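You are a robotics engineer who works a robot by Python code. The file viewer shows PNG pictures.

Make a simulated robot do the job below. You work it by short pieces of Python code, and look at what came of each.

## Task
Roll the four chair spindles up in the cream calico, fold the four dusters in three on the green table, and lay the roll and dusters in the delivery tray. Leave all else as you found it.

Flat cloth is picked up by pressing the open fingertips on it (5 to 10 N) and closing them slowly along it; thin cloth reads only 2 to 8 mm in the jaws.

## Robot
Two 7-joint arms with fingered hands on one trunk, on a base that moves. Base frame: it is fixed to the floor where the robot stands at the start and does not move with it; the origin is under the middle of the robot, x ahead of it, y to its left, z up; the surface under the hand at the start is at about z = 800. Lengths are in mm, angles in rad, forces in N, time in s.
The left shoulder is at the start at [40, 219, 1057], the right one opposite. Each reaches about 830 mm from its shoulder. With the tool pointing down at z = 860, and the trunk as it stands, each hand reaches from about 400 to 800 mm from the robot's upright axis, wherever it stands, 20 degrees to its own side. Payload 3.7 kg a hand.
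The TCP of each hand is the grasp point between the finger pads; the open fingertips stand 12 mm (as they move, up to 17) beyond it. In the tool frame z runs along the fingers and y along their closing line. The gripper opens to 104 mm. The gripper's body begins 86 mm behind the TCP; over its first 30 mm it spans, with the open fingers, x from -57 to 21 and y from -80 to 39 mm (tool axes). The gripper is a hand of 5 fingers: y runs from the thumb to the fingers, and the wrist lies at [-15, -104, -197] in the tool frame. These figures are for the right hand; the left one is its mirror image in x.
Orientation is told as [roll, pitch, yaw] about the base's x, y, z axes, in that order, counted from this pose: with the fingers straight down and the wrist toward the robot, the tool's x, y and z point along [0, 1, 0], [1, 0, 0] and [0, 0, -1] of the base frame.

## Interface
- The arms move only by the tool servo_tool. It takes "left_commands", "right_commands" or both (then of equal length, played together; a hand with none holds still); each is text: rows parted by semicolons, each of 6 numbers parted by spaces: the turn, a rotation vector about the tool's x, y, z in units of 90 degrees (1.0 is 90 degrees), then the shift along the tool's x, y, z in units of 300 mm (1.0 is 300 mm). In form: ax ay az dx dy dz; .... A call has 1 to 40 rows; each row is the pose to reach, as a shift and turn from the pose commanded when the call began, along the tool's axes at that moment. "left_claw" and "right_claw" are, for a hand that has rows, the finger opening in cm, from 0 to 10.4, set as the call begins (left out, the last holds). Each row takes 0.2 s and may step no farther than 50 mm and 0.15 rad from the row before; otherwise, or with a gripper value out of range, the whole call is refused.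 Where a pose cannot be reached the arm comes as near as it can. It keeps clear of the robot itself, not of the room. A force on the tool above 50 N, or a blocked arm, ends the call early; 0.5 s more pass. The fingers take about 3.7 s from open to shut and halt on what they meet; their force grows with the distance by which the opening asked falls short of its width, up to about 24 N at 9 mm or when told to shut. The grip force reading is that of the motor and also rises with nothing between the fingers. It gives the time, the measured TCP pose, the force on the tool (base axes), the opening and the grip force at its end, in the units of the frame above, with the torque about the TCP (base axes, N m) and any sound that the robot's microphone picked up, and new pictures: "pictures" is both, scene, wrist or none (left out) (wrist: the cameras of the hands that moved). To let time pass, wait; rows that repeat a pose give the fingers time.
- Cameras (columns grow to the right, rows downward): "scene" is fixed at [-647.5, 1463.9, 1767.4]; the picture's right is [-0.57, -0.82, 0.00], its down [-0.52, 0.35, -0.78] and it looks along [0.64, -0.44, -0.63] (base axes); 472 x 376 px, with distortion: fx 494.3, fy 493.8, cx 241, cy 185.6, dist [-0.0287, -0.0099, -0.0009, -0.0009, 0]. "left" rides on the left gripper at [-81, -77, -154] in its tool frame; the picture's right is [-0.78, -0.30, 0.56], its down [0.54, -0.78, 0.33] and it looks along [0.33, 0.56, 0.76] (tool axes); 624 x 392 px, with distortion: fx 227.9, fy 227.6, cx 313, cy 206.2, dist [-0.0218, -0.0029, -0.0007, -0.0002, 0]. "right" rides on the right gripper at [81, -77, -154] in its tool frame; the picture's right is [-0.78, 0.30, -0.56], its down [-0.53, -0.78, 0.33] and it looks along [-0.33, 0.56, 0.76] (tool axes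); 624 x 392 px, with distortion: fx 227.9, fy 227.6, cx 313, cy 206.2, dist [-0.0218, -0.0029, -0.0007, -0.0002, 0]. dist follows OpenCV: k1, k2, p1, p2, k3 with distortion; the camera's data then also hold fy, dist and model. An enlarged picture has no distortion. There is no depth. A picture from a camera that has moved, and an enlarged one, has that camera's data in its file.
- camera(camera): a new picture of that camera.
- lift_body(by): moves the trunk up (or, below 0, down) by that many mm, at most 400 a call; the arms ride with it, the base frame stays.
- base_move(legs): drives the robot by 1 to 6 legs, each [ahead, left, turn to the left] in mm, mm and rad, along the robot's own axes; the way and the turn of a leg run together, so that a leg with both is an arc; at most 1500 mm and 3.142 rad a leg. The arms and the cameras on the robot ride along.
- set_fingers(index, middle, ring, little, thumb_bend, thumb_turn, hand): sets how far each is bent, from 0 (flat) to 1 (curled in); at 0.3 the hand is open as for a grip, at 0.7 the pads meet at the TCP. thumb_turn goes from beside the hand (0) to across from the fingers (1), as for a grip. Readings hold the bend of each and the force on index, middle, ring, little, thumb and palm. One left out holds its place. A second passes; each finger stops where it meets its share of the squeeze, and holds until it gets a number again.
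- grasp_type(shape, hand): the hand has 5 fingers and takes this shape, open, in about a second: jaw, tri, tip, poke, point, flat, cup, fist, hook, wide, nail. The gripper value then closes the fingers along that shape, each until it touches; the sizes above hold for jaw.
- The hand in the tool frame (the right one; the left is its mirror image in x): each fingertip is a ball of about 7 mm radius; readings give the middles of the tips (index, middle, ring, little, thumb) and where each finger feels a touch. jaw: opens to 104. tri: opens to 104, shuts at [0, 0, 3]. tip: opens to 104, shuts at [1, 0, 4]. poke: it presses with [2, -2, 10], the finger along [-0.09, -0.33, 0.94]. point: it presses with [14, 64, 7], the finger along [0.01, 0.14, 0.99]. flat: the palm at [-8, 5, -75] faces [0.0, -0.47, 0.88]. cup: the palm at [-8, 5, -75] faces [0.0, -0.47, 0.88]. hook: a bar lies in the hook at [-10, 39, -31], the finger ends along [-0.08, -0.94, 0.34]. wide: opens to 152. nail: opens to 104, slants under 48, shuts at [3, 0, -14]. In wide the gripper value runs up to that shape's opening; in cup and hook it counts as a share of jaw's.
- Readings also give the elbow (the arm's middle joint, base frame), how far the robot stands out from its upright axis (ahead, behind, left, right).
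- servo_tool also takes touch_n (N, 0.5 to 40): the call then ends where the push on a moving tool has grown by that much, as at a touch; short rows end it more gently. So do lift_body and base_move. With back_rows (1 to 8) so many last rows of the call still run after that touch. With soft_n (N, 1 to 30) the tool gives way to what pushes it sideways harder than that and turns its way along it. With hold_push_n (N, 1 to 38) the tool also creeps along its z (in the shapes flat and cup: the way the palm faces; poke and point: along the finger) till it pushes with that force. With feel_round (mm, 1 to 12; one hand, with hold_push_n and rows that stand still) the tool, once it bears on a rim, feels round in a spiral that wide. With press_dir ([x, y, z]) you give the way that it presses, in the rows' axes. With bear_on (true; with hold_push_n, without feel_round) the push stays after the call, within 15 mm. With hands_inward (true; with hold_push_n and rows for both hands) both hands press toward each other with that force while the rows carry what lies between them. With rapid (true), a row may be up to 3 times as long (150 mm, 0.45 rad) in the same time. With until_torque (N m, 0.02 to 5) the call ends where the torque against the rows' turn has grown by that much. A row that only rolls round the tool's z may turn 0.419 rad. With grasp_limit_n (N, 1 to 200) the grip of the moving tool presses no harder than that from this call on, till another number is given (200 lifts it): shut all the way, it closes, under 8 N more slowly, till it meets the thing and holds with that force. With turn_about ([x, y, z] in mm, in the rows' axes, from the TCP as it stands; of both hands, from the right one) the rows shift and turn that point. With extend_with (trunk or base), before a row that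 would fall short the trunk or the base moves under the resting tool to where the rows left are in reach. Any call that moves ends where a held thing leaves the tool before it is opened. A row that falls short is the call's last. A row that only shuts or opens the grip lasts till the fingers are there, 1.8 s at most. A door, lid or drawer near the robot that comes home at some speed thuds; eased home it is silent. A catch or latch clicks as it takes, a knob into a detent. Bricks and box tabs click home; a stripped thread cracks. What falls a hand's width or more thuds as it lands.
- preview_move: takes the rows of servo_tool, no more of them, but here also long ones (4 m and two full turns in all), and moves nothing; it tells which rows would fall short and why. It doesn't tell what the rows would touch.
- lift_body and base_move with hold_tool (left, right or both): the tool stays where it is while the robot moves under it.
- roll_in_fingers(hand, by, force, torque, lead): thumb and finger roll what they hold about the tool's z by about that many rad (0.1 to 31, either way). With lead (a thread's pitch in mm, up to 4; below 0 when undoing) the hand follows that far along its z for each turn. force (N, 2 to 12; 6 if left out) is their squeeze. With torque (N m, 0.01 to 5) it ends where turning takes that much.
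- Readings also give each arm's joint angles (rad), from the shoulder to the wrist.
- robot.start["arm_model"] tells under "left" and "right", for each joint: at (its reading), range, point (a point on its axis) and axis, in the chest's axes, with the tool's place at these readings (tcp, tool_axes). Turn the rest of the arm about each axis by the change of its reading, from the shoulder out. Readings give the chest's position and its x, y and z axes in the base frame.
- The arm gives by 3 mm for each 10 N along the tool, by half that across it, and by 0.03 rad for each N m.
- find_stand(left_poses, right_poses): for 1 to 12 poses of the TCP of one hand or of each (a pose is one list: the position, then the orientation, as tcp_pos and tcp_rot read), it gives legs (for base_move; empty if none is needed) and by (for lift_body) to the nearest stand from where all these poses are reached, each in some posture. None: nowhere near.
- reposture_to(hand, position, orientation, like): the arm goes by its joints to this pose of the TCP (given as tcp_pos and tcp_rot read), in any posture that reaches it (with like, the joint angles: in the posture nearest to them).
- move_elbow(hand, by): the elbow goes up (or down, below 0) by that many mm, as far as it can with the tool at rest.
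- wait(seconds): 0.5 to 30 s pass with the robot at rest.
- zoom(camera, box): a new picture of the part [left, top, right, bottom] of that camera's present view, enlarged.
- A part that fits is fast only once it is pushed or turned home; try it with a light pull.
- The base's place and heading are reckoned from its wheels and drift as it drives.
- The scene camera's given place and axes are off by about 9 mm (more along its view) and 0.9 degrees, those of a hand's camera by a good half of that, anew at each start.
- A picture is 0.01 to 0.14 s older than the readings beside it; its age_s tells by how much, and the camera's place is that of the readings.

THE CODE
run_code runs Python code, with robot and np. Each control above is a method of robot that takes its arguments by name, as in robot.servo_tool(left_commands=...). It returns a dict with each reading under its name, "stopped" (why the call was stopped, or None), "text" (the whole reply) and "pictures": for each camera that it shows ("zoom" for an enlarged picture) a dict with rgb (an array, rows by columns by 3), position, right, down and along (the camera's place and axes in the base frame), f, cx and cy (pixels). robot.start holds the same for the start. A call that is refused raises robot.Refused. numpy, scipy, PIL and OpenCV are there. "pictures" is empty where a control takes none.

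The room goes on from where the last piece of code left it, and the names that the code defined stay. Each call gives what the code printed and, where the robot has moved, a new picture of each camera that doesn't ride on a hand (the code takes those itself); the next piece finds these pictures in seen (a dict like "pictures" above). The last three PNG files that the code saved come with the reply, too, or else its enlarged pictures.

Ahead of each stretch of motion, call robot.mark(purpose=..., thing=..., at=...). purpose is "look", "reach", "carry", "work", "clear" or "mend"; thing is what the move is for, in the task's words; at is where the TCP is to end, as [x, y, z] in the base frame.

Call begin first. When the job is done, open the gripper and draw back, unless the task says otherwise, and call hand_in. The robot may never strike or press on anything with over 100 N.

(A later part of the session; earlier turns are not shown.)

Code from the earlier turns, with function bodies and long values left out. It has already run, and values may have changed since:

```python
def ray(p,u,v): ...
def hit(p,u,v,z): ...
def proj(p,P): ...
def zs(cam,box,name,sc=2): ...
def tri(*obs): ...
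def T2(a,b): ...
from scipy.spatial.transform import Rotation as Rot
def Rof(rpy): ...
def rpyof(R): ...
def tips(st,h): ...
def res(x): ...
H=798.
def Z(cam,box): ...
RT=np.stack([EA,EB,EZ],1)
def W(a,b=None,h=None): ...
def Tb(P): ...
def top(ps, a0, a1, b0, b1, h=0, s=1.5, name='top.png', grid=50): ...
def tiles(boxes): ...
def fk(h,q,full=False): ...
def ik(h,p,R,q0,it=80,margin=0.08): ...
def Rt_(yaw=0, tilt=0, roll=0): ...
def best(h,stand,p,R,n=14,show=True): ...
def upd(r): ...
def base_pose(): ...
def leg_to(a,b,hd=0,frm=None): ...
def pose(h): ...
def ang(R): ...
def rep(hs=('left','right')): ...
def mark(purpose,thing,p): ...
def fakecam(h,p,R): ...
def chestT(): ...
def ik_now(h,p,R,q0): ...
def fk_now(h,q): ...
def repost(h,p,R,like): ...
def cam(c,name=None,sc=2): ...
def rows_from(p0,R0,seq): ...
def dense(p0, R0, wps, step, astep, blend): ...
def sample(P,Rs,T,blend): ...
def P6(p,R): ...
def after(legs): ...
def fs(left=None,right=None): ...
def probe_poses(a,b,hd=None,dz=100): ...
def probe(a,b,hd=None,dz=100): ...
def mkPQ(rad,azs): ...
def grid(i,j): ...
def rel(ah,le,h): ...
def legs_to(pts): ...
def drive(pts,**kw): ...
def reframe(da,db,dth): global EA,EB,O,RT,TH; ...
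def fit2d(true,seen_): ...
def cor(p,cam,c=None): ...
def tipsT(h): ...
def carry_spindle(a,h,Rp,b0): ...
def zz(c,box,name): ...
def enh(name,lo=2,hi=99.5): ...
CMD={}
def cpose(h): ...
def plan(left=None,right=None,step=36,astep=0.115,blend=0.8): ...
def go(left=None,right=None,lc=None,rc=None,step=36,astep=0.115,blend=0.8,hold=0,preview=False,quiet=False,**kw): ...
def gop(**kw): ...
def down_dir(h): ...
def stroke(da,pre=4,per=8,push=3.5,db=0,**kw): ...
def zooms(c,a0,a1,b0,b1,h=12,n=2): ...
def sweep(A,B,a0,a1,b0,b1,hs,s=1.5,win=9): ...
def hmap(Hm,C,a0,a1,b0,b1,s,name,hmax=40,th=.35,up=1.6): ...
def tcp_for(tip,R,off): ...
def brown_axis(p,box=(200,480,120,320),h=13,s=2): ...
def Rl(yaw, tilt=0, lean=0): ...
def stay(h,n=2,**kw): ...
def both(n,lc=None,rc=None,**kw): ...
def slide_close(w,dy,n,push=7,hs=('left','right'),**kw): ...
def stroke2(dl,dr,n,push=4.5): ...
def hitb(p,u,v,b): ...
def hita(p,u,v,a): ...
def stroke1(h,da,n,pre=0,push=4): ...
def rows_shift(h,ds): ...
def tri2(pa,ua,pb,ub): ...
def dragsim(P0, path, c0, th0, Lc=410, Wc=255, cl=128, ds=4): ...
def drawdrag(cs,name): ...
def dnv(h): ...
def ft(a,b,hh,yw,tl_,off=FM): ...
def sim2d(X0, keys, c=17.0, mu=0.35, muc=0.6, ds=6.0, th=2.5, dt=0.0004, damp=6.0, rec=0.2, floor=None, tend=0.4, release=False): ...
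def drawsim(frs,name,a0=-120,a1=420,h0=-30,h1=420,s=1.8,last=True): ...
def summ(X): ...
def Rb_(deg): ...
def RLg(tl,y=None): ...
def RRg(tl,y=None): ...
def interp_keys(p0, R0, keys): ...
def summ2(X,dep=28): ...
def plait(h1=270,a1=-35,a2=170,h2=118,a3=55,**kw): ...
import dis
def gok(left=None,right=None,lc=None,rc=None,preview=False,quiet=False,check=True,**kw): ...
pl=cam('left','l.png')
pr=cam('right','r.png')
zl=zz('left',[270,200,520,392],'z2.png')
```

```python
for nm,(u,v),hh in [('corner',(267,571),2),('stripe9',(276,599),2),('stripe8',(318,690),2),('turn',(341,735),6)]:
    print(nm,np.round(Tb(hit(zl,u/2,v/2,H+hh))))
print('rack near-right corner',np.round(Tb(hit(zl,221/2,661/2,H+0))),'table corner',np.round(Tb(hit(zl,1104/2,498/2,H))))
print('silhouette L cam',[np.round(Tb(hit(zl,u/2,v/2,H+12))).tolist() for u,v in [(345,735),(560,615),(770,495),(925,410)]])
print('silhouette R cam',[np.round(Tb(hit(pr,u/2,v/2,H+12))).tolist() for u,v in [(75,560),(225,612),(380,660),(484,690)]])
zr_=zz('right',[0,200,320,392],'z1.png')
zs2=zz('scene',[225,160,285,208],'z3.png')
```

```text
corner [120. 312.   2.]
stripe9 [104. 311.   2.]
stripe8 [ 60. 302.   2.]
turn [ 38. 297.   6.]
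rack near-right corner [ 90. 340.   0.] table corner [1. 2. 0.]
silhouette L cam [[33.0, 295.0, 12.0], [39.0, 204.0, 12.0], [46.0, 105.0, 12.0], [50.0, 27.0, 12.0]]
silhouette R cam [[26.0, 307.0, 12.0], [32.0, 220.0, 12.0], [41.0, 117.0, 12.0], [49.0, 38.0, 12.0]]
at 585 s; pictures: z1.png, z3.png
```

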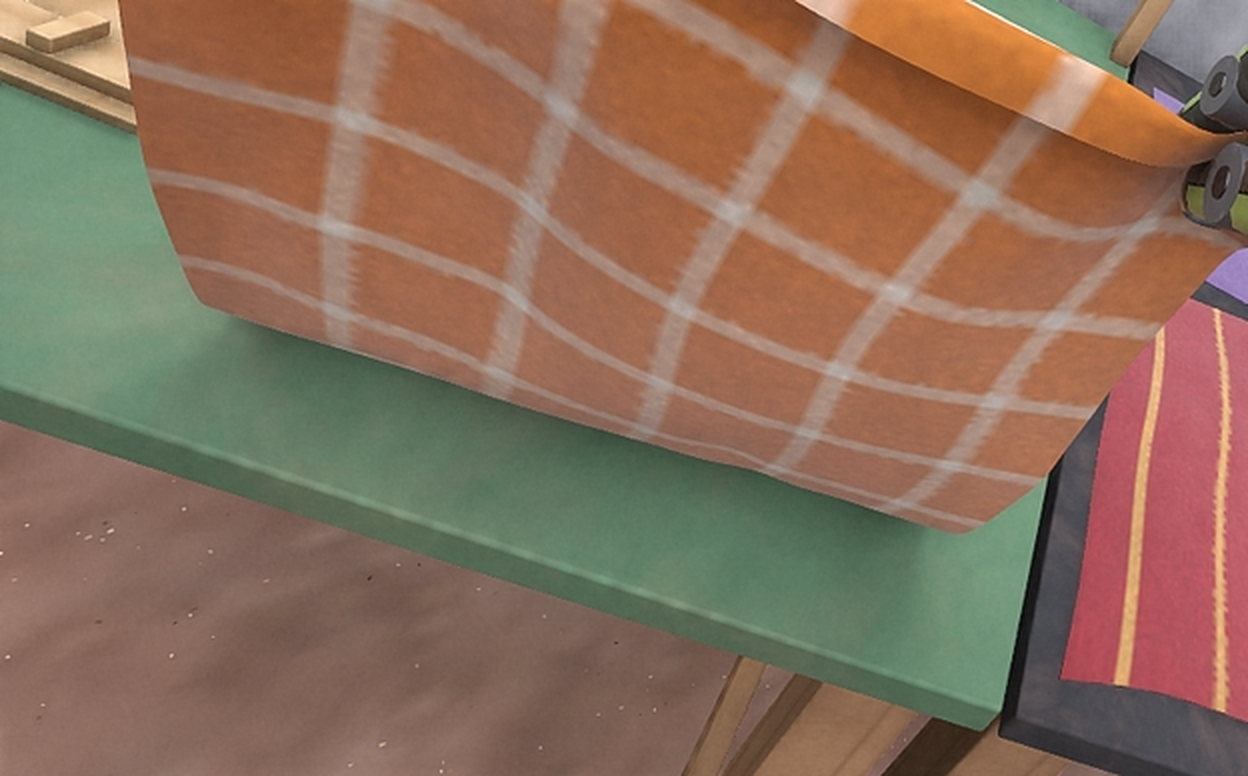

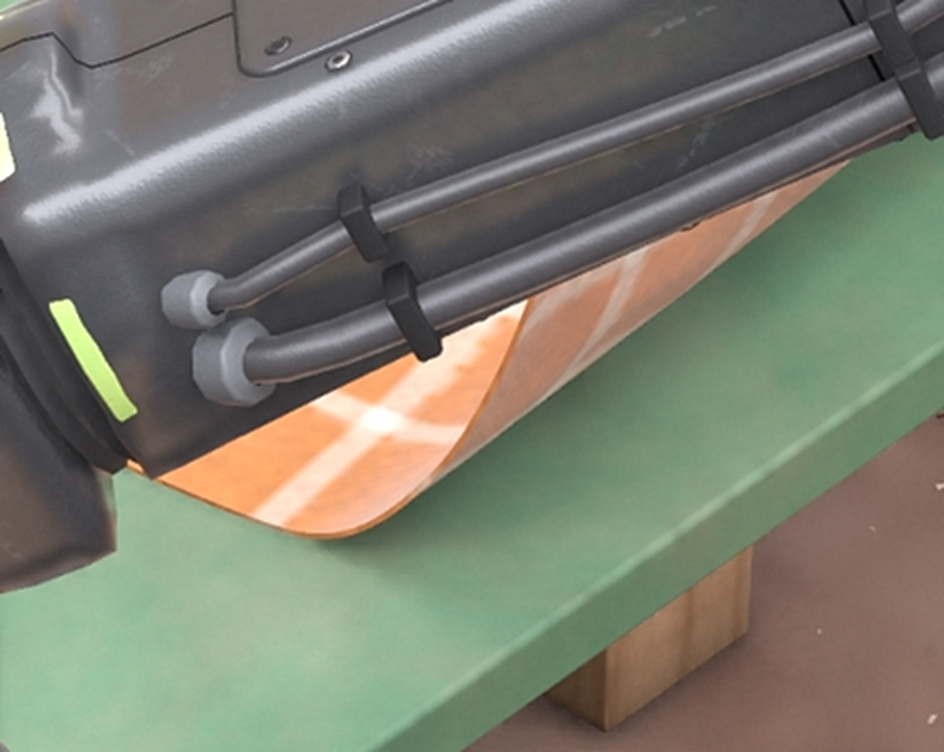

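```python
def plait2(Lp,h1,a1,mid,p2,mid3,p3,**kw):
    n_=int(round(Lp/6.25))+1; ds=Lp/(n_-1)
    X0=np.c_[60+ds*np.arange(n_),np.full(n_,1.3)]
    keys=[(0,60,1.5,85),(0.6,60,80,55),(1.8,a1,h1,35),(2.2,a1,h1,35)]
    fr=sim2d(X0,keys,ds=ds,**kw); X=fr[-1]; e=X[-1,0]
    keys=[(0,a1,h1,35),(0.7,e+mid[0],mid[1],32),(1.7,e+p2[0],p2[1],35),(2.1,e+p2[0],p2[1],35),(2.6,e+mid3[0],mid3[1],42),(3.3,e+p3[0],p3[1],48)]
    fr=sim2d(X,keys,ds=ds,**kw)
    o=np.array([e,0]); return e-a1,[summ2(f-o) for f in (fr[10],fr[-1])],fr
for Lp,h1,h2,a3 in ((355,260,95,-78),(365,264,105,-88)):
    for dh,da in ((0,28),(6,28),(0,36)):
        d,s,fr=plait2(Lp,h1,70,(-70,h1-18),(da,h2+dh),(-25,h2-15),(a3,26),mu=0.3)
        print(Lp,dh,da,round(d),s[0][2:],s[1])
drawsim(fr,'sim.png')
```

```text
355 0 28 158 ('folds', [(-116, 7)], 'end', 0) ('pinch', [-78.0, 26.0], 'folds', [(8, 11), (-116, 7)], 'end', 0)
355 6 28 158 ('folds', [(-115, 8)], 'end', 0) ('pinch', [-78.0, 26.0], 'folds', [(10, 12), (-115, 8)], 'end', 0)
355 0 36 158 ('folds', [(-115, 9)], 'end', 0) ('pinch', [-78.0, 26.0], 'folds', [(10, 13), (-115, 9)], 'end', 0)
365 0 28 166 ('folds', [(-118, 6)], 'end', 0) ('pinch', [-88.0, 26.0], 'folds', [(6, 12), (-118, 6)], 'end', 0)
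365 6 28 166 ('folds', [(-117, 8)], 'end', 0) ('pinch', [-88.0, 26.0], 'folds', [(8, 13), (-117, 8)], 'end', 0)
365 0 36 166 ('folds', [(-116, 8)], 'end', 0) ('pinch', [-88.0, 26.0], 'folds', [(8, 14), (-116, 8)], 'end', 0)
at 585 s; pictures: sim.png
```

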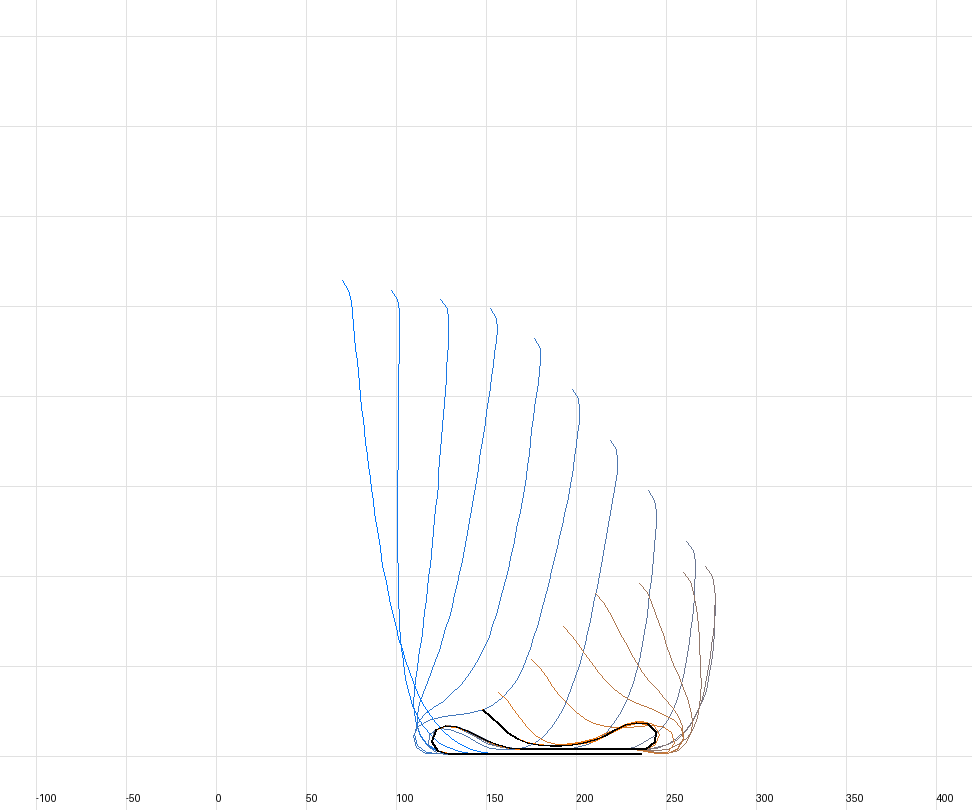

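```python
for Lp,h1,h2,a3 in ((355,260,93,-76),(365,264,103,-86)):
    d,s,fr=plait2(Lp,h1,70,(-75,h1-28),(26,h2),(-25,h2-15),(a3,26),mu=0.3); print(Lp,s[0][2:],s[1])
def Rz_(deg):
    t=np.radians(deg); return np.array([[np.cos(t),-np.sin(t),0],[np.sin(t),np.cos(t),0],[0,0,1]])
E0=np.array([138,186,0.]); TH_=7
def fp(u,v,hh): return E0+Rz_(TH_)@np.array([u,v,hh],float)
# TCP is about 3 mm above and behind the pinch
Lk=[(fp(-77,88,232),Rz_(TH_)@RLg(33)),(fp(24,88,96),Rz_(TH_)@RLg(35))]
Rk_=[(fp(-77,-88,243),Rz_(TH_)@RRg(33)),(fp(24,-88,108),Rz_(TH_)@RRg(35))]
print([np.round(x[0]) for x in Lk+Rk_])
r=gok(left=[(4,)+Lk[0],(7,)+Lk[1]],right=[(4,)+Rk_[0],(7,)+Rk_[1]])
pl=cam('left','l.png'); pr=cam('right','r.png')
zs_=zz('scene',[190,90,350,230],'z2.png')
```

```text
355 ('folds', [(-120, 9)], 'end', 0) ('pinch', [-76.0, 26.0], 'folds', [(5, 12), (-120, 9)], 'end', 0)
365 ('folds', [(-122, 9)], 'end', 0) ('pinch', [-86.0, 26.0], 'folds', [(3, 13), (-122, 9)], 'end', 0)
[array([ 51., 264., 232.]), array([151., 276.,  96.]), array([ 72.,  89., 243.]), array([173., 102., 108.])]
11 rows ['every row is in reach']
t 588.2 stopped None base [-424.3  439.6   -8.7] chest 1053.1
  left [151.1 277.   95.8] [  3.9  35.5 -27.9] F [-0.4 -0.4  1.3] w 0.0 gf 12.0 ff [0.1, 0.0, 0.0, 0.1, 0.0, 0.1] q [ 1.14  0.23 -1.34  1.71 -0.11 -1.28  1.71]
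  right [172.4 102.6 107.6] [ 7.5 34.6  7.8] F [-0.3 -0.5  0.8] w 0.0 gf 5.7 ff [0.1, 0.0, 0.0, 0.1, 0.1, 0.0] q [ 0.72  0.71 -0.39  1.63  0.94 -0.79  0.09]
at 588 s; pictures: scene, l.png, r.png, z2.png
```

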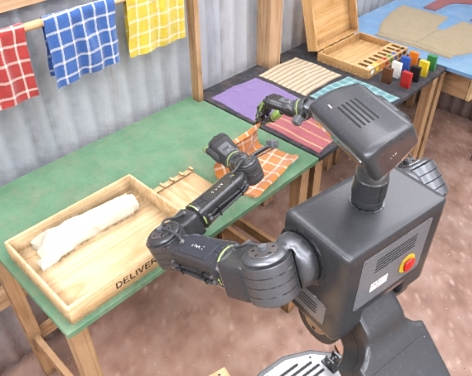

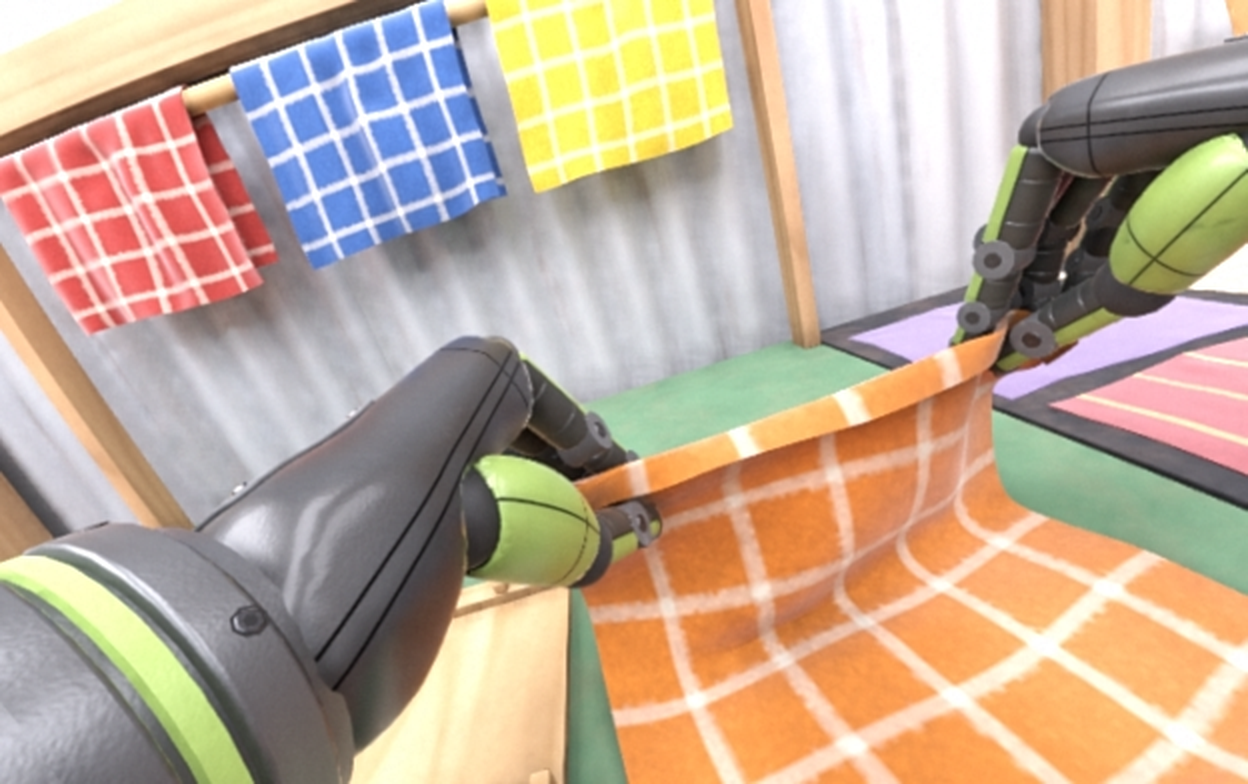

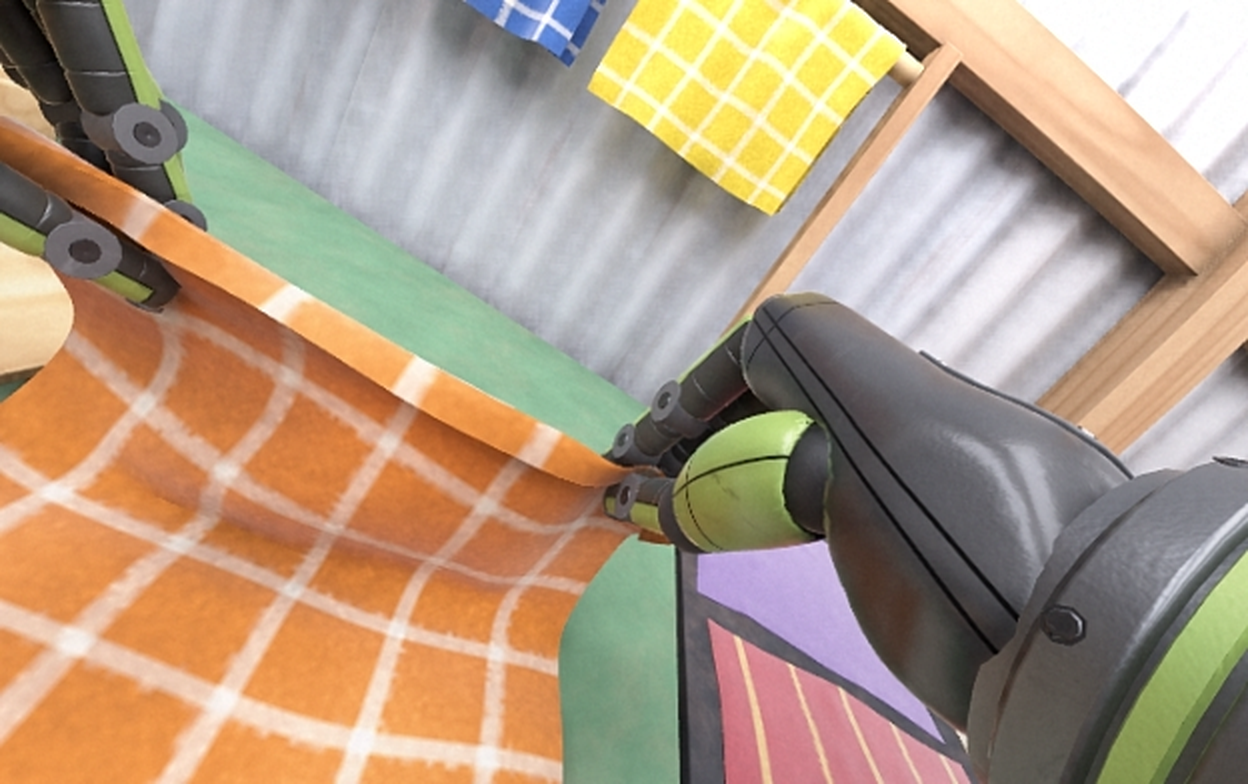

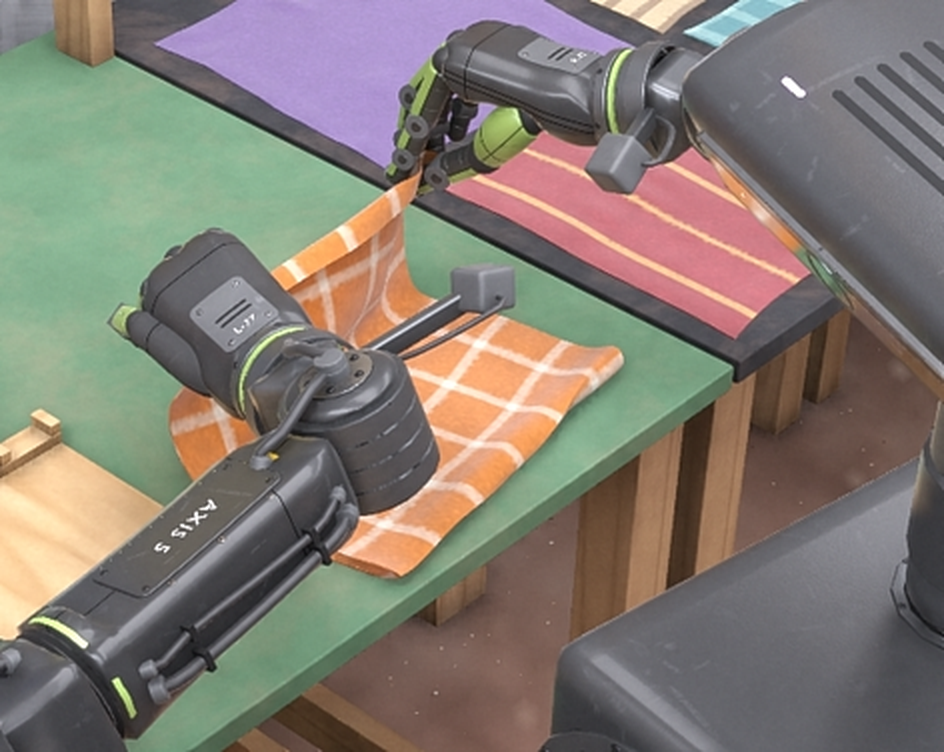

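```python
def uv(P): return np.round(Rz_(TH_).T@(np.array(P)-E0))
for nm,(u,v),hh in [('foldL',(400,576),8),('foldM',(520,470),8),('foldR',(622,362),10),('c6 R',(565,344),14),('c5 R',(508,315),6)]:
    P=Tb(hit(zs_,u/2,v/2,H+hh)); print(nm,np.round(P),uv(P))
for nm,a_,b_ in [('c4s1',(695,697),(57,492)),('c4s2',(783,660),(180,542)),('c4s3',(863,619),(293,588)),('c4s4',(940,582),(398,629)),('c4s5',(1003,541),(497,652)),('c5s2',(850,745),(73,641)),('c5s3',(953,693),(224,699)),('c5s4',(1043,646),(360,740)),('c5s5',(1105,586),(488,757))]:
    P,e=tri2(pl,a_,pr,b_); print(nm,P,e,uv(P))
RailL2=[Z('left',[0,30,160,180]),Z('left',[100,0,270,145]),Z('left',[235,0,385,110])]
RailR2=[Z('right',[220,0,330,50]),Z('right',[285,0,465,115])]
```

```text
foldL [  8. 297.   8.] [-116.  126.    8.]
foldM [ 21. 179.   8.] [-117.    7.    8.]
foldR [43. 57. 10.] [-110. -116.   10.]
c6 R [76. 71. 14.] [ -75. -107.   14.]
c5 R [129.  62.   6.] [ -24. -122.    6.]
c4s1 [127. 277.  10.] 2.7 [ 0. 92. 10.]
c4s2 [133. 235.   8.] 0.5 [ 1. 49.  8.]
c4s3 [141. 194.   7.] 1.4 [4. 8. 7.]
c4s4 [148. 151.   5.] 1.1 [  6. -36.   5.]
c4s5 [161. 108.   4.] 0.7 [ 13. -80.   4.]
c5s2 [ 93. 227.   7.] 2.0 [-40.  46.   7.]
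c5s3 [ 99. 183.   6.] 2.1 [-39.   2.   6.]
c5s4 [107. 139.   3.] 0.4 [-36. -43.   3.]
c5s5 [123.  94.   1.] 1.0 [-26. -89.   1.]
at 588 s; pictures: 1343_zoom.png, 1344_zoom.png, 1345_zoom.png
```

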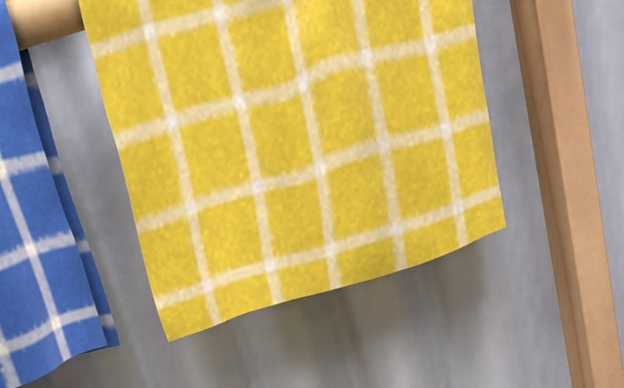

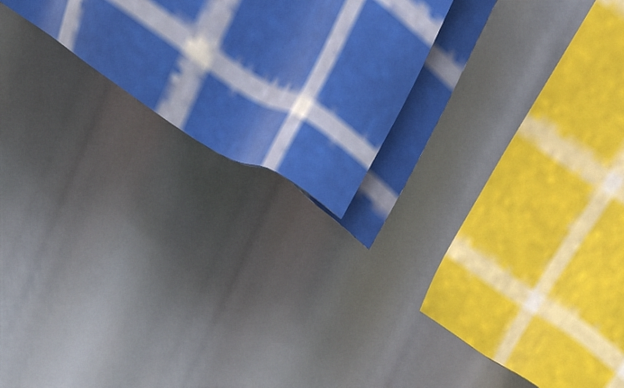

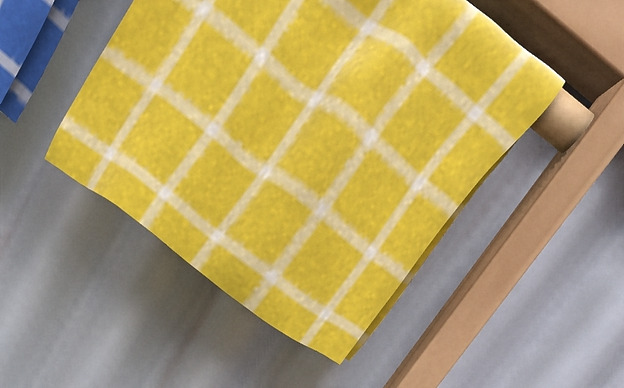

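```python
def sfold(X,Lp,dep):
    ds=Lp/(len(X)-1); dx=np.diff(X[:,0])
    return [(round(X[i,0]),round(i*ds+dep)) for i in range(1,len(dx)) if dx[i]*dx[i-1]<0 and X[i,1]<40]
def run(Lp,dep,h1,paths,e_shift=0,**kw):
    n_=int(round(Lp/6.25))+1; ds=Lp/(n_-1)
    X0=np.c_[60+ds*np.arange(n_),np.full(n_,1.3)]
    X=sim2d(X0,[(0,60,1.5,85),(0.6,60,80,55),(1.8,70,h1,35),(2.2,70,h1,35)],ds=ds,**kw)[-1]; e=X[-1,0]+e_shift
    out=[]; cur=(70,h1,35); frs=[]
    for path in paths:
        keys=[(0,)+cur]; t=0
        for dt_,u_,hh,tl_ in path:
            t+=dt_; cur=(e+u_,hh,tl_); keys.append((t,)+cur)
        f=sim2d(X,keys,ds=ds,**kw); frs+=f; X=f[-1]; out.append((sfold(X-[e,0],Lp,dep),round(X[-1,0]-e)))
    return out,frs
base=[(0.8,-77,234,33),(1.4,24,98,35)]
for kw in (dict(c=17),dict(c=13)):
    print(kw,run(357,45,262,[base],mu=0.3,**kw)[0])
    for up,mid,p2 in [((-125,225),(-80,212),(14,88)),((-130,222),(-80,208),(12,86)),((-115,215),(-80,205),(12,86))]:
        o,frs=run(357,45,262,[base,[(0.6,-30,178,35),(0.8,up[0],up[1],35)],[(0.5,mid[0],mid[1],35),(1.3,p2[0],p2[1],35)],[(0.5,-35,78,42),(0.7,-86,26,48)]],mu=0.3,**kw); print('  ',up,mid,p2,o[1:])
```

```text
{'c': 17} [([(-118, 277)], 0)]
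   (-125, 225) (-80, 212) (14, 88) [([(-140, 252)], 0), ([(-128, 270)], 0), ([(-6, 139), (-128, 270)], 0)]
   (-130, 222) (-80, 208) (12, 86) [([(-143, 245)], 0), ([(-129, 270)], 0), ([(-8, 139), (-129, 270)], 0)]
   (-115, 215) (-80, 205) (12, 86) [([(-145, 245)], 0), ([(-130, 270)], 0), ([(-9, 133), (-130, 270)], 0)]
{'c': 13} [([(-118, 283)], 0)]
   (-125, 225) (-80, 212) (14, 88) [([(-139, 252)], 0), ([(-128, 270)], 0), ([(-3, 139), (-128, 270)], 0)]
   (-130, 222) (-80, 208) (12, 86) [([(-142, 252)], 0), ([(19, 95), (-129, 270)], 0), ([(-4, 139), (-129, 270)], 0)]
   (-115, 215) (-80, 205) (12, 86) [([(-148, 245)], 0), ([(-130, 270)], 0), ([(-6, 139), (-130, 270)], 0)]
at 588 s; pictures: none, as the robot has not moved
```

```python
mark('mend','orange duster: even out the first fold',[150,188,90])
def RLf_(t): return Rz_(TH_)@RLg(t)
def RRf_(t): return Rz_(TH_)@RRg(t)
r=gok(left=[(3,fp(-32,88,174),RLf_(35)),(4,fp(-122,88,222),RLf_(35)),(2,fp(-82,88,210),RLf_(35)),(6,fp(12,88,86),RLf_(35))],
      right=[(3,fp(-32,-88,184),RRf_(35)),(4,fp(-122,-88,229),RRf_(35)),(2,fp(-82,-88,217),RRf_(35)),(6,fp(11,-88,94),RRf_(35))])
pl=cam('left','l.png'); pr=cam('right','r.png')
zs_=zz('scene',[190,90,350,230],'z2.png')
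```

```text
15 rows ['every row is in reach']
t 591.7 stopped None base [-424.3  439.6   -8.7] chest 1052.5
  left [139.4 276.   85.3] [  3.8  35.5 -27.9] F [-0.2 -0.4  1.5] w 0.0 gf 12.5 ff [0.0, 0.0, 0.0, 0.0, 0.0, 0.1] q [ 1.13  0.23 -1.37  1.73 -0.13 -1.3   1.74]
  right [159.9 101.4  93.4] [ 8.1 35.   7.5] F [-0.4 -0.6  0.9] w 0.0 gf 5.5 ff [0.1, 0.0, 0.0, 0.0, 0.0, 0.0] q [ 0.65  0.74 -0.38  1.68  0.95 -0.75  0.09]
at 592 s; pictures: scene, l.png, r.png, z2.png
```

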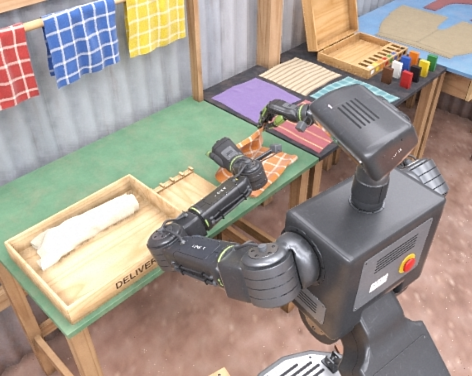

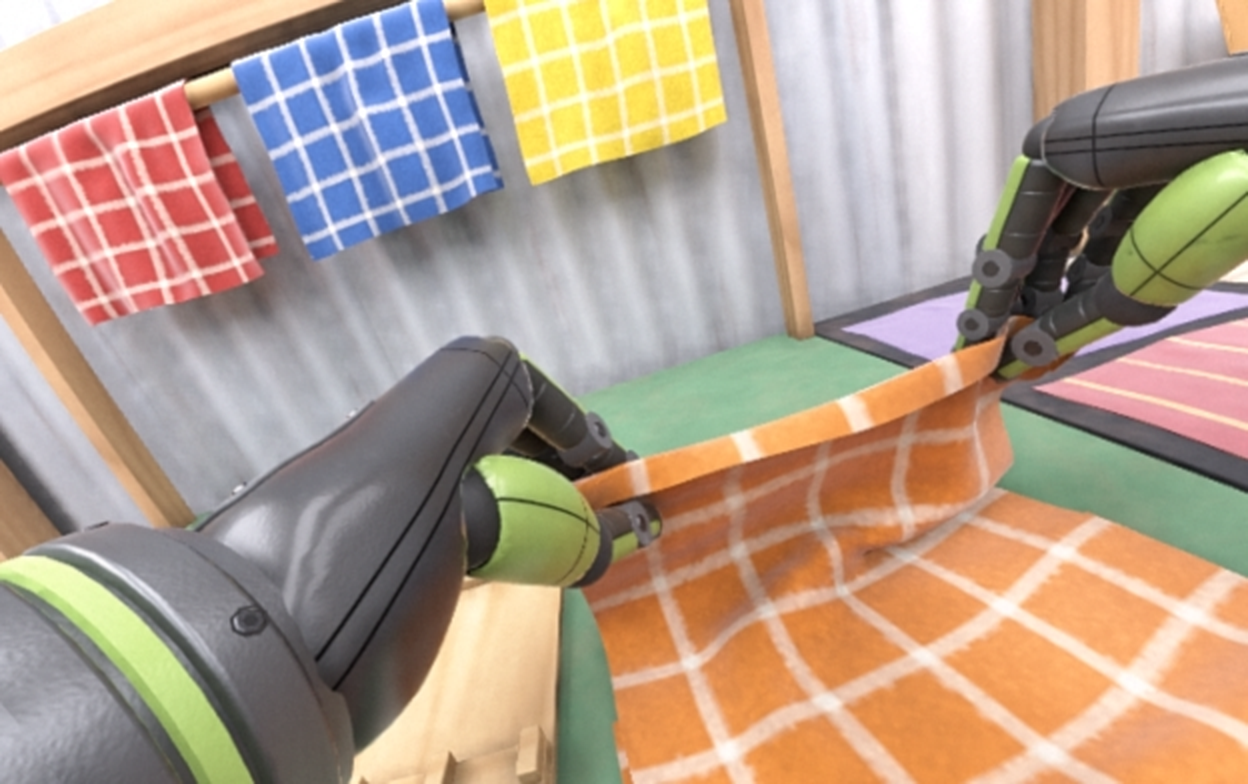

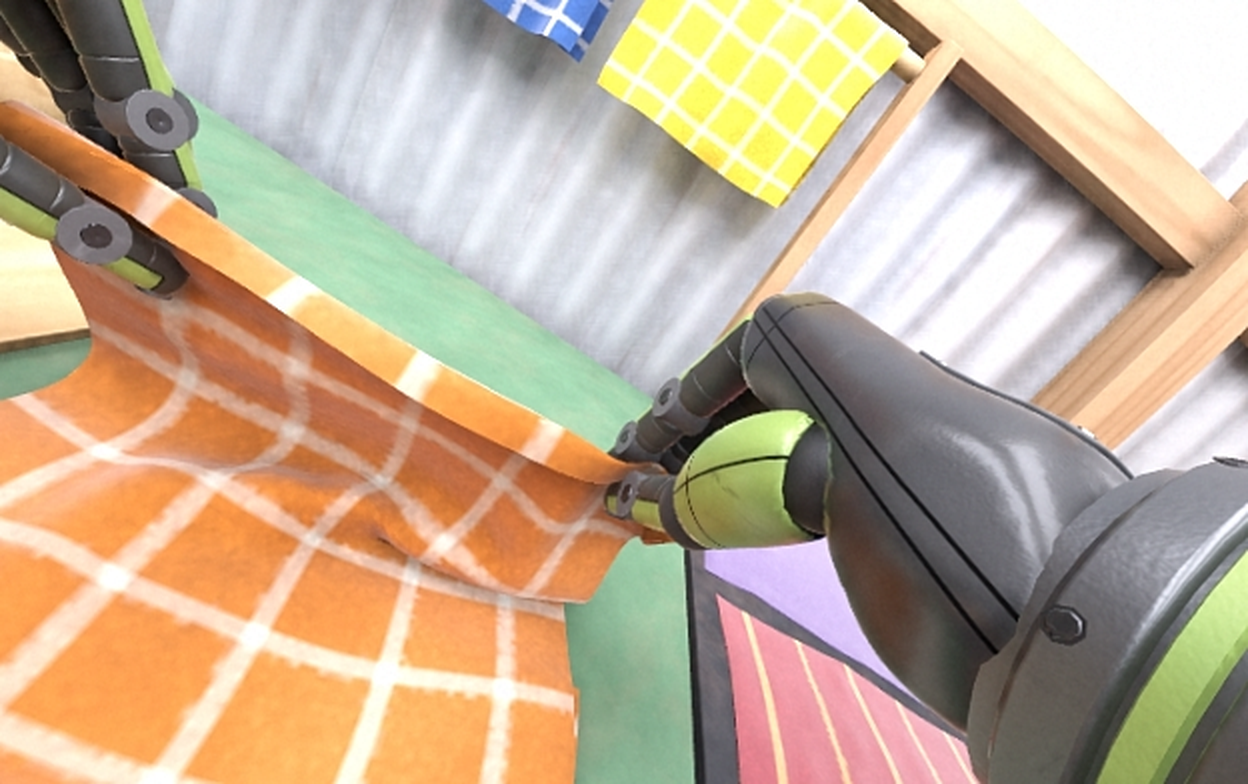

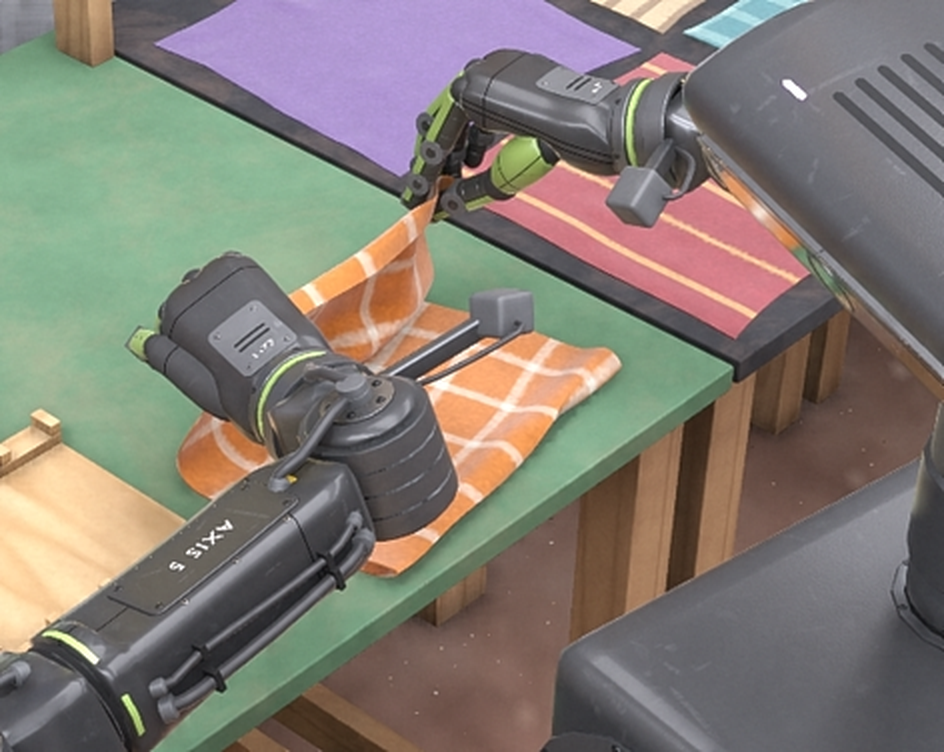

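```python
zr_=zz('right',[250,280,330,392],'z1.png'); zl=zz('left',[280,320,350,392],'z3.png')
for nm,(u,v),hh in [('foldL',(395,575),8),('foldM',(520,470),8),('foldR',(620,364),10)]:
    P=Tb(hit(zs_,u/2,v/2,H+hh)); print(nm,np.round(P),uv(P))
P=Tb(hit(pr,577/2,689/2,H+2)); print('bottom R corner',np.round(P),uv(P))
P=Tb(hit(pl,614/2,721/2,H+2)); print('bottom L corner',np.round(P),uv(P))
for nm,a_,b_ in [('c4s1',(690,662),(104,452)),('c4s2',(765,611),(213,480)),('c4s3',(843,592),(313,538)),('c5s1',(727,752),(0,530)),('c5s2',(828,703),(114,577)),('c5s3',(925,657),(256,638)),('c5s4',(1003,605),(386,675)),('c5s5',(1063,550),(503,691))]:
    P,e=tri2(pl,a_,pr,b_); print(nm,P,e,uv(P))
```

```text
foldL [ 10. 298.   8.] [-113.  127.    8.]
foldM [ 21. 179.   8.] [-117.    7.    8.]
foldR [42. 59. 10.] [-110. -114.   10.]
bottom R corner [143.  68.   2.] [ -10. -118.    2.]
bottom L corner [115. 311.   2.] [ -7. 127.   2.]
c4s1 [125. 273.   9.] 1.6 [-2. 88.  9.]
c4s2 [129. 235.  20.] 1.0 [-3. 50. 20.]
c4s3 [137. 196.   9.] 1.0 [ 0. 10.  9.]
c5s1 [ 93. 269.  -4.] 1.4 [-35.  88.  -4.]
c5s2 [ 91. 228.   8.] 0.7 [-42.  47.   8.]
c5s3 [ 99. 184.   4.] 0.9 [-39.   3.   4.]
c5s4 [109. 142.   3.] 1.0 [-34. -40.   3.]
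c5s5 [124. 100.   4.] 0.2 [-24. -84.   4.]
at 592 s; pictures: z1.png, z3.png
```

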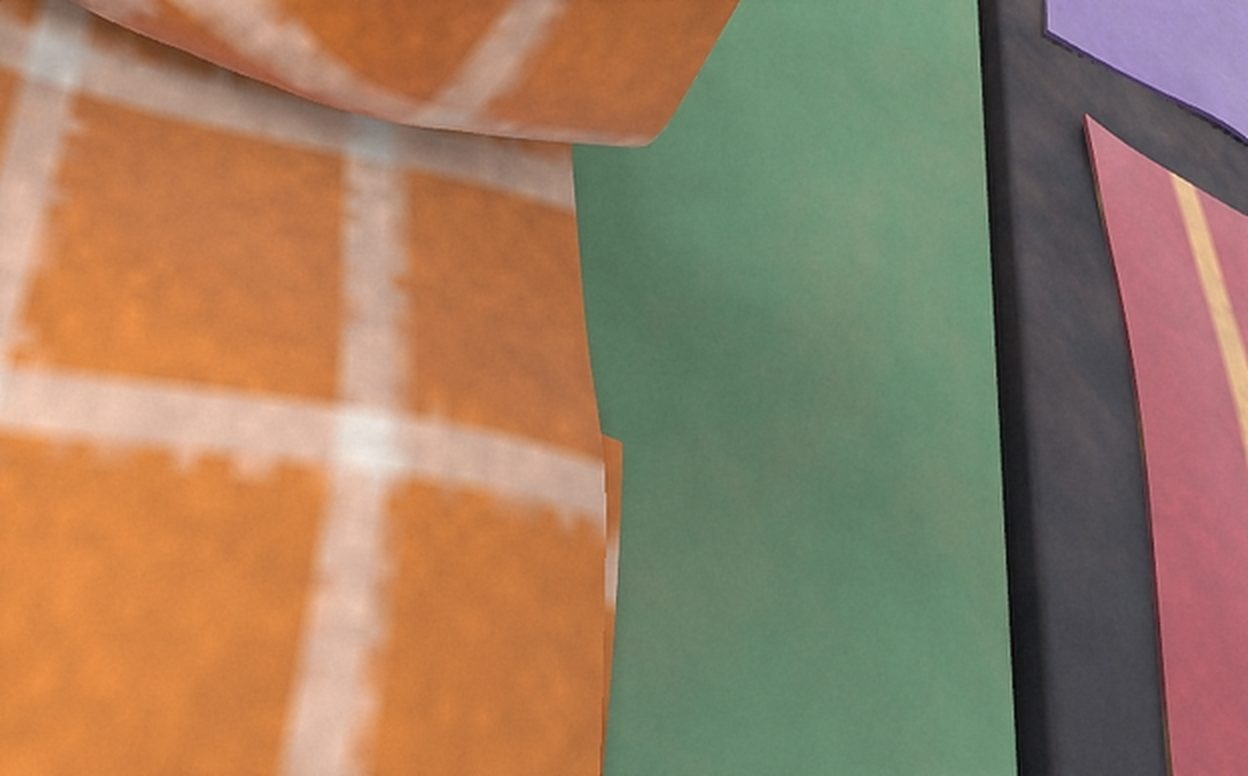

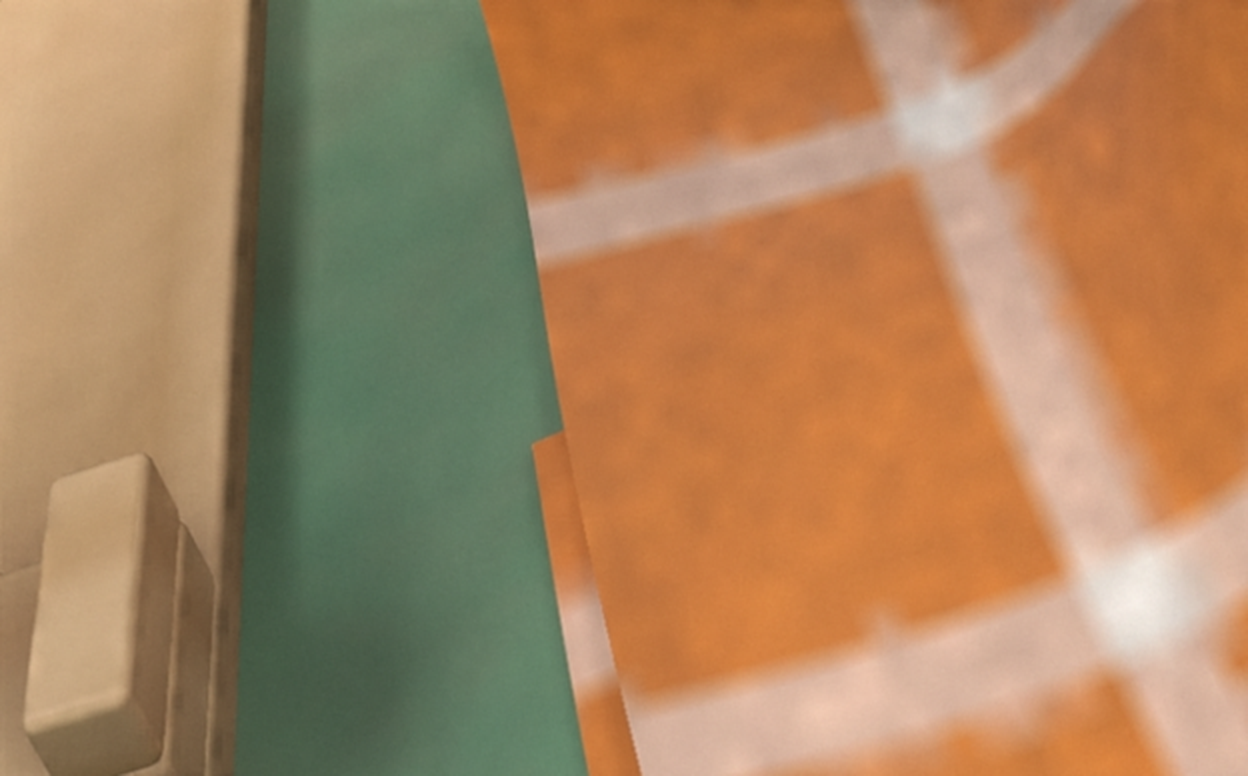

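```python
def simp(X0,P0,keys,c=17.,ky=1/16.,hard=0.15,mu=0.3,muc=0.6,ds=6.,th=2.5,dt=4e-4,damp=6.,rec=0.2,tend=0.4):
    g=9810.; X=X0.copy(); V=np.zeros_like(X); N=len(X); TP=np.zeros(N-2) if P0 is None else P0.copy()
    ks=1.2e6; kb=g*c**3/ds/ds; kc=6e5; ty=ky*ds
    K=np.array(keys,float); T=K[-1,0]+tend; n=int(T/dt); frames=[]
    AG=np.zeros(N); hasA=np.zeros(N,bool); S=np.zeros((N,N-1))
    I,J=np.meshgrid(np.arange(N),np.arange(N-1),indexing='ij'); far=np.abs(I-J-0.5)>1.6
    for it in range(n):
        t=it*dt
        a=np.interp(t,K[:,0],K[:,1]);hh=np.interp(t,K[:,0],K[:,2]);tl=np.radians(np.interp(t,K[:,0],K[:,3]))
        X[0]=(a,hh); X[1]=(a+ds*np.sin(tl),hh-ds*np.cos(tl)); V[:2]=0
        E=X[1:]-X[:-1]; l=np.sqrt((E*E).sum(1)); U=E/l[:,None]
        F=np.zeros_like(X); F[:,1]-=g
        dv=((V[1:]-V[:-1])*U).sum(1)
        f=(ks*(l-ds)+150*dv)[:,None]*U; F[:-1]+=f; F[1:]-=f
        an=np.arctan2(U[:-1,0]*U[1:,1]-U[:-1,1]*U[1:,0],(U[:-1]*U[1:]).sum(1))
        TP=an-np.clip(an-TP,-ty,ty)
        M=np.r_[0,kb*((1-hard)*(an-TP)+hard*an),0]; Nn=np.c_[-U[:,1],U[:,0]]
        sh=((M[1:]-M[:-1])/l)[:,None]*Nn; F[1:]+=sh; F[:-1]-=sh
        pen=np.where((X[:,0]>0)&(X[:,1]>-8),th/2-X[:,1],-1); c_=pen>0
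        AG=np.where(c_&hasA,AG,X[:,0]); hasA=c_
        Nf=np.where(c_,np.maximum(kc*pen-400*V[:,1],0),0)
        ftg=np.clip(-3e5*(X[:,0]-AG),-mu*Nf,mu*Nf); AG=X[:,0]+ftg/3e5
        F[:,1]+=Nf; F[:,0]+=ftg
        if it%25==0:
            Mi=(X[1:]+X[:-1])/2; D=((X[:,None,:]-Mi[None])**2).sum(2)
            pi,pj=np.nonzero((D<(ds+5)**2)&far)
        if len(pi):
            d=X[pi]-X[pj]; s=(d*U[pj]).sum(1)/l[pj]; nn=(d*Nn[pj]).sum(1)
            ok=(s>=0)&(s<1)&(np.abs(nn)<th); S[pi[~ok],pj[~ok]]=0
            if ok.any():
                i,j,s,nn=pi[ok],pj[ok],s[ok],nn[ok]
                vr=V[i]-(V[j]*(1-s)[:,None]+V[j+1]*s[:,None]); sg=np.sign(nn)
                Nc=np.maximum(2e5*(th-np.abs(nn))-100*sg*(vr*Nn[j]).sum(1),0)
                st_=np.clip(S[i,j]+(vr*U[j]).sum(1)*dt,-muc*Nc/2e5,muc*Nc/2e5); S[i,j]=st_
                fc=(Nc*sg)[:,None]*Nn[j]-(2e5*st_)[:,None]*U[j]
                np.add.at(F,i,fc); np.add.at(F,j,-fc*(1-s)[:,None]); np.add.at(F,j+1,-fc*s[:,None])
        V+=dt*(F-damp*V); X+=dt*V
        if it%int(rec/dt)==0: frames.append(X.copy())
    frames.append(X.copy()); return frames,TP
def chain(X,TP,cur,paths,Lp,dep,**kw):
    ds=Lp/(len(X)-1); out=[]; frs=[]
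    for path in paths:
        keys=[(0,)+cur]; t=0
        for dt_,u_,hh,tl_ in path:
            t+=dt_; cur=(u_,hh,tl_); keys.append((t,)+cur)
        f,TP=simp(X,TP,keys,ds=ds,**kw); frs+=f; X=f[-1]; out.append((sfold(X,Lp,dep),round(X[-1,0]),round(X[-1,1])))
    return out,frs,X,TP,cur
Lp=357; n_=58; Xs0=np.c_[-20+Lp/(n_-1)*np.arange(n_),np.full(n_,1.3)]
hist=[[(0.6,-29,62,62),(1.4,-29,263,35)],[(0.8,62,234,33),(1.4,162,99,35)],[(0.6,106,176,35),(0.8,17,222,35),(0.4,57,210,35),(1.2,150,87,35)]]
for kw in (dict(ky=1/12.,hard=0.1),dict(ky=1/20.,hard=0.1),dict(ky=1/20.,hard=0.0),dict(ky=1/35.,hard=0.1,c=20)):
    o,frs,X_,TP_,cur=chain(Xs0,None,(-20,1.5,85),hist,Lp,45,**kw); print(kw,o)
drawsim(frs,'sim.png')
```

```text
{'ky': 0.08333333333333333, 'hard': 0.1} [([], 128, 1), ([(9, 277)], 128, 1), ([(161, 101), (7, 277)], 128, 1)]
{'ky': 0.05, 'hard': 0.1} [([], 128, 1), ([(9, 283)], 128, 1), ([(164, 108), (9, 283)], 128, 1)]
{'ky': 0.05, 'hard': 0.0} [([], 128, 1), ([(9, 283)], 128, 1), ([(165, 114), (9, 283)], 128, 1)]
{'ky': 0.02857142857142857, 'hard': 0.1, 'c': 20} [([], 128, 1), ([(10, 283)], 128, 1), ([(162, 114), (10, 283)], 128, 1)]
at 592 s; pictures: sim.png
```

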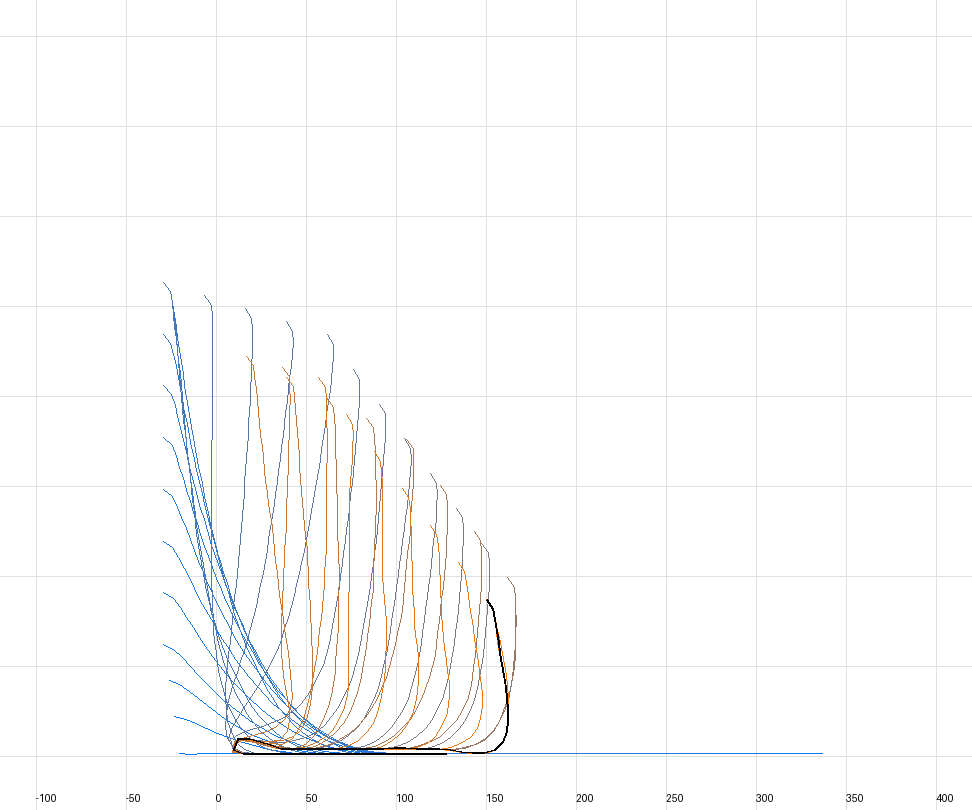

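```python
KW=dict(ky=1/20.,hard=0.1)
o,frs,X_,TP_,cur=chain(Xs0,None,(-20,1.5,85),hist,Lp,45,**KW)
for h1,X2,h2 in ((246,150,88),(250,150,88),(246,160,84)):
    a1=-12; f1=a1+42
    paths=[[(0.6,90,200,35),(0.8,90,300,40),(0.6,150,378,45),(0.6,150,378,45)],
           [(0.3,146,352,45),(0.5,90,330,42),(0.5,28,285,38),(0.4,a1,h1,35)],
           [(0.8,a1+89,h1-31,33),(1.4,f1+X2,h2,35)],
           [(0.6,f1+X2-65,h2-8,42),(0.7,f1+45,26,48)]]
    o,frs,X3,TP3,c3=chain(X_,TP_,cur,paths,Lp,45,**KW); print(h1,X2,h2,o)
    if h1==246 and X2==150: drawsim(frs[14:],'sim.png')
```

```text
246 150 88 [([(154, 377)], 155, 10), ([], 148, 12), ([(29, 270)], 154, 1), ([(156, 139), (29, 270)], 153, 1)]
250 150 88 [([(154, 377)], 155, 10), ([], 147, 12), ([(28, 277)], 153, 1), ([(158, 139), (28, 277)], 153, 1)]
246 160 84 [([(154, 377)], 155, 10), ([], 148, 12), ([(29, 277)], 154, 1), ([(157, 139), (29, 277)], 153, 1)]
at 592 s; pictures: sim.png
```

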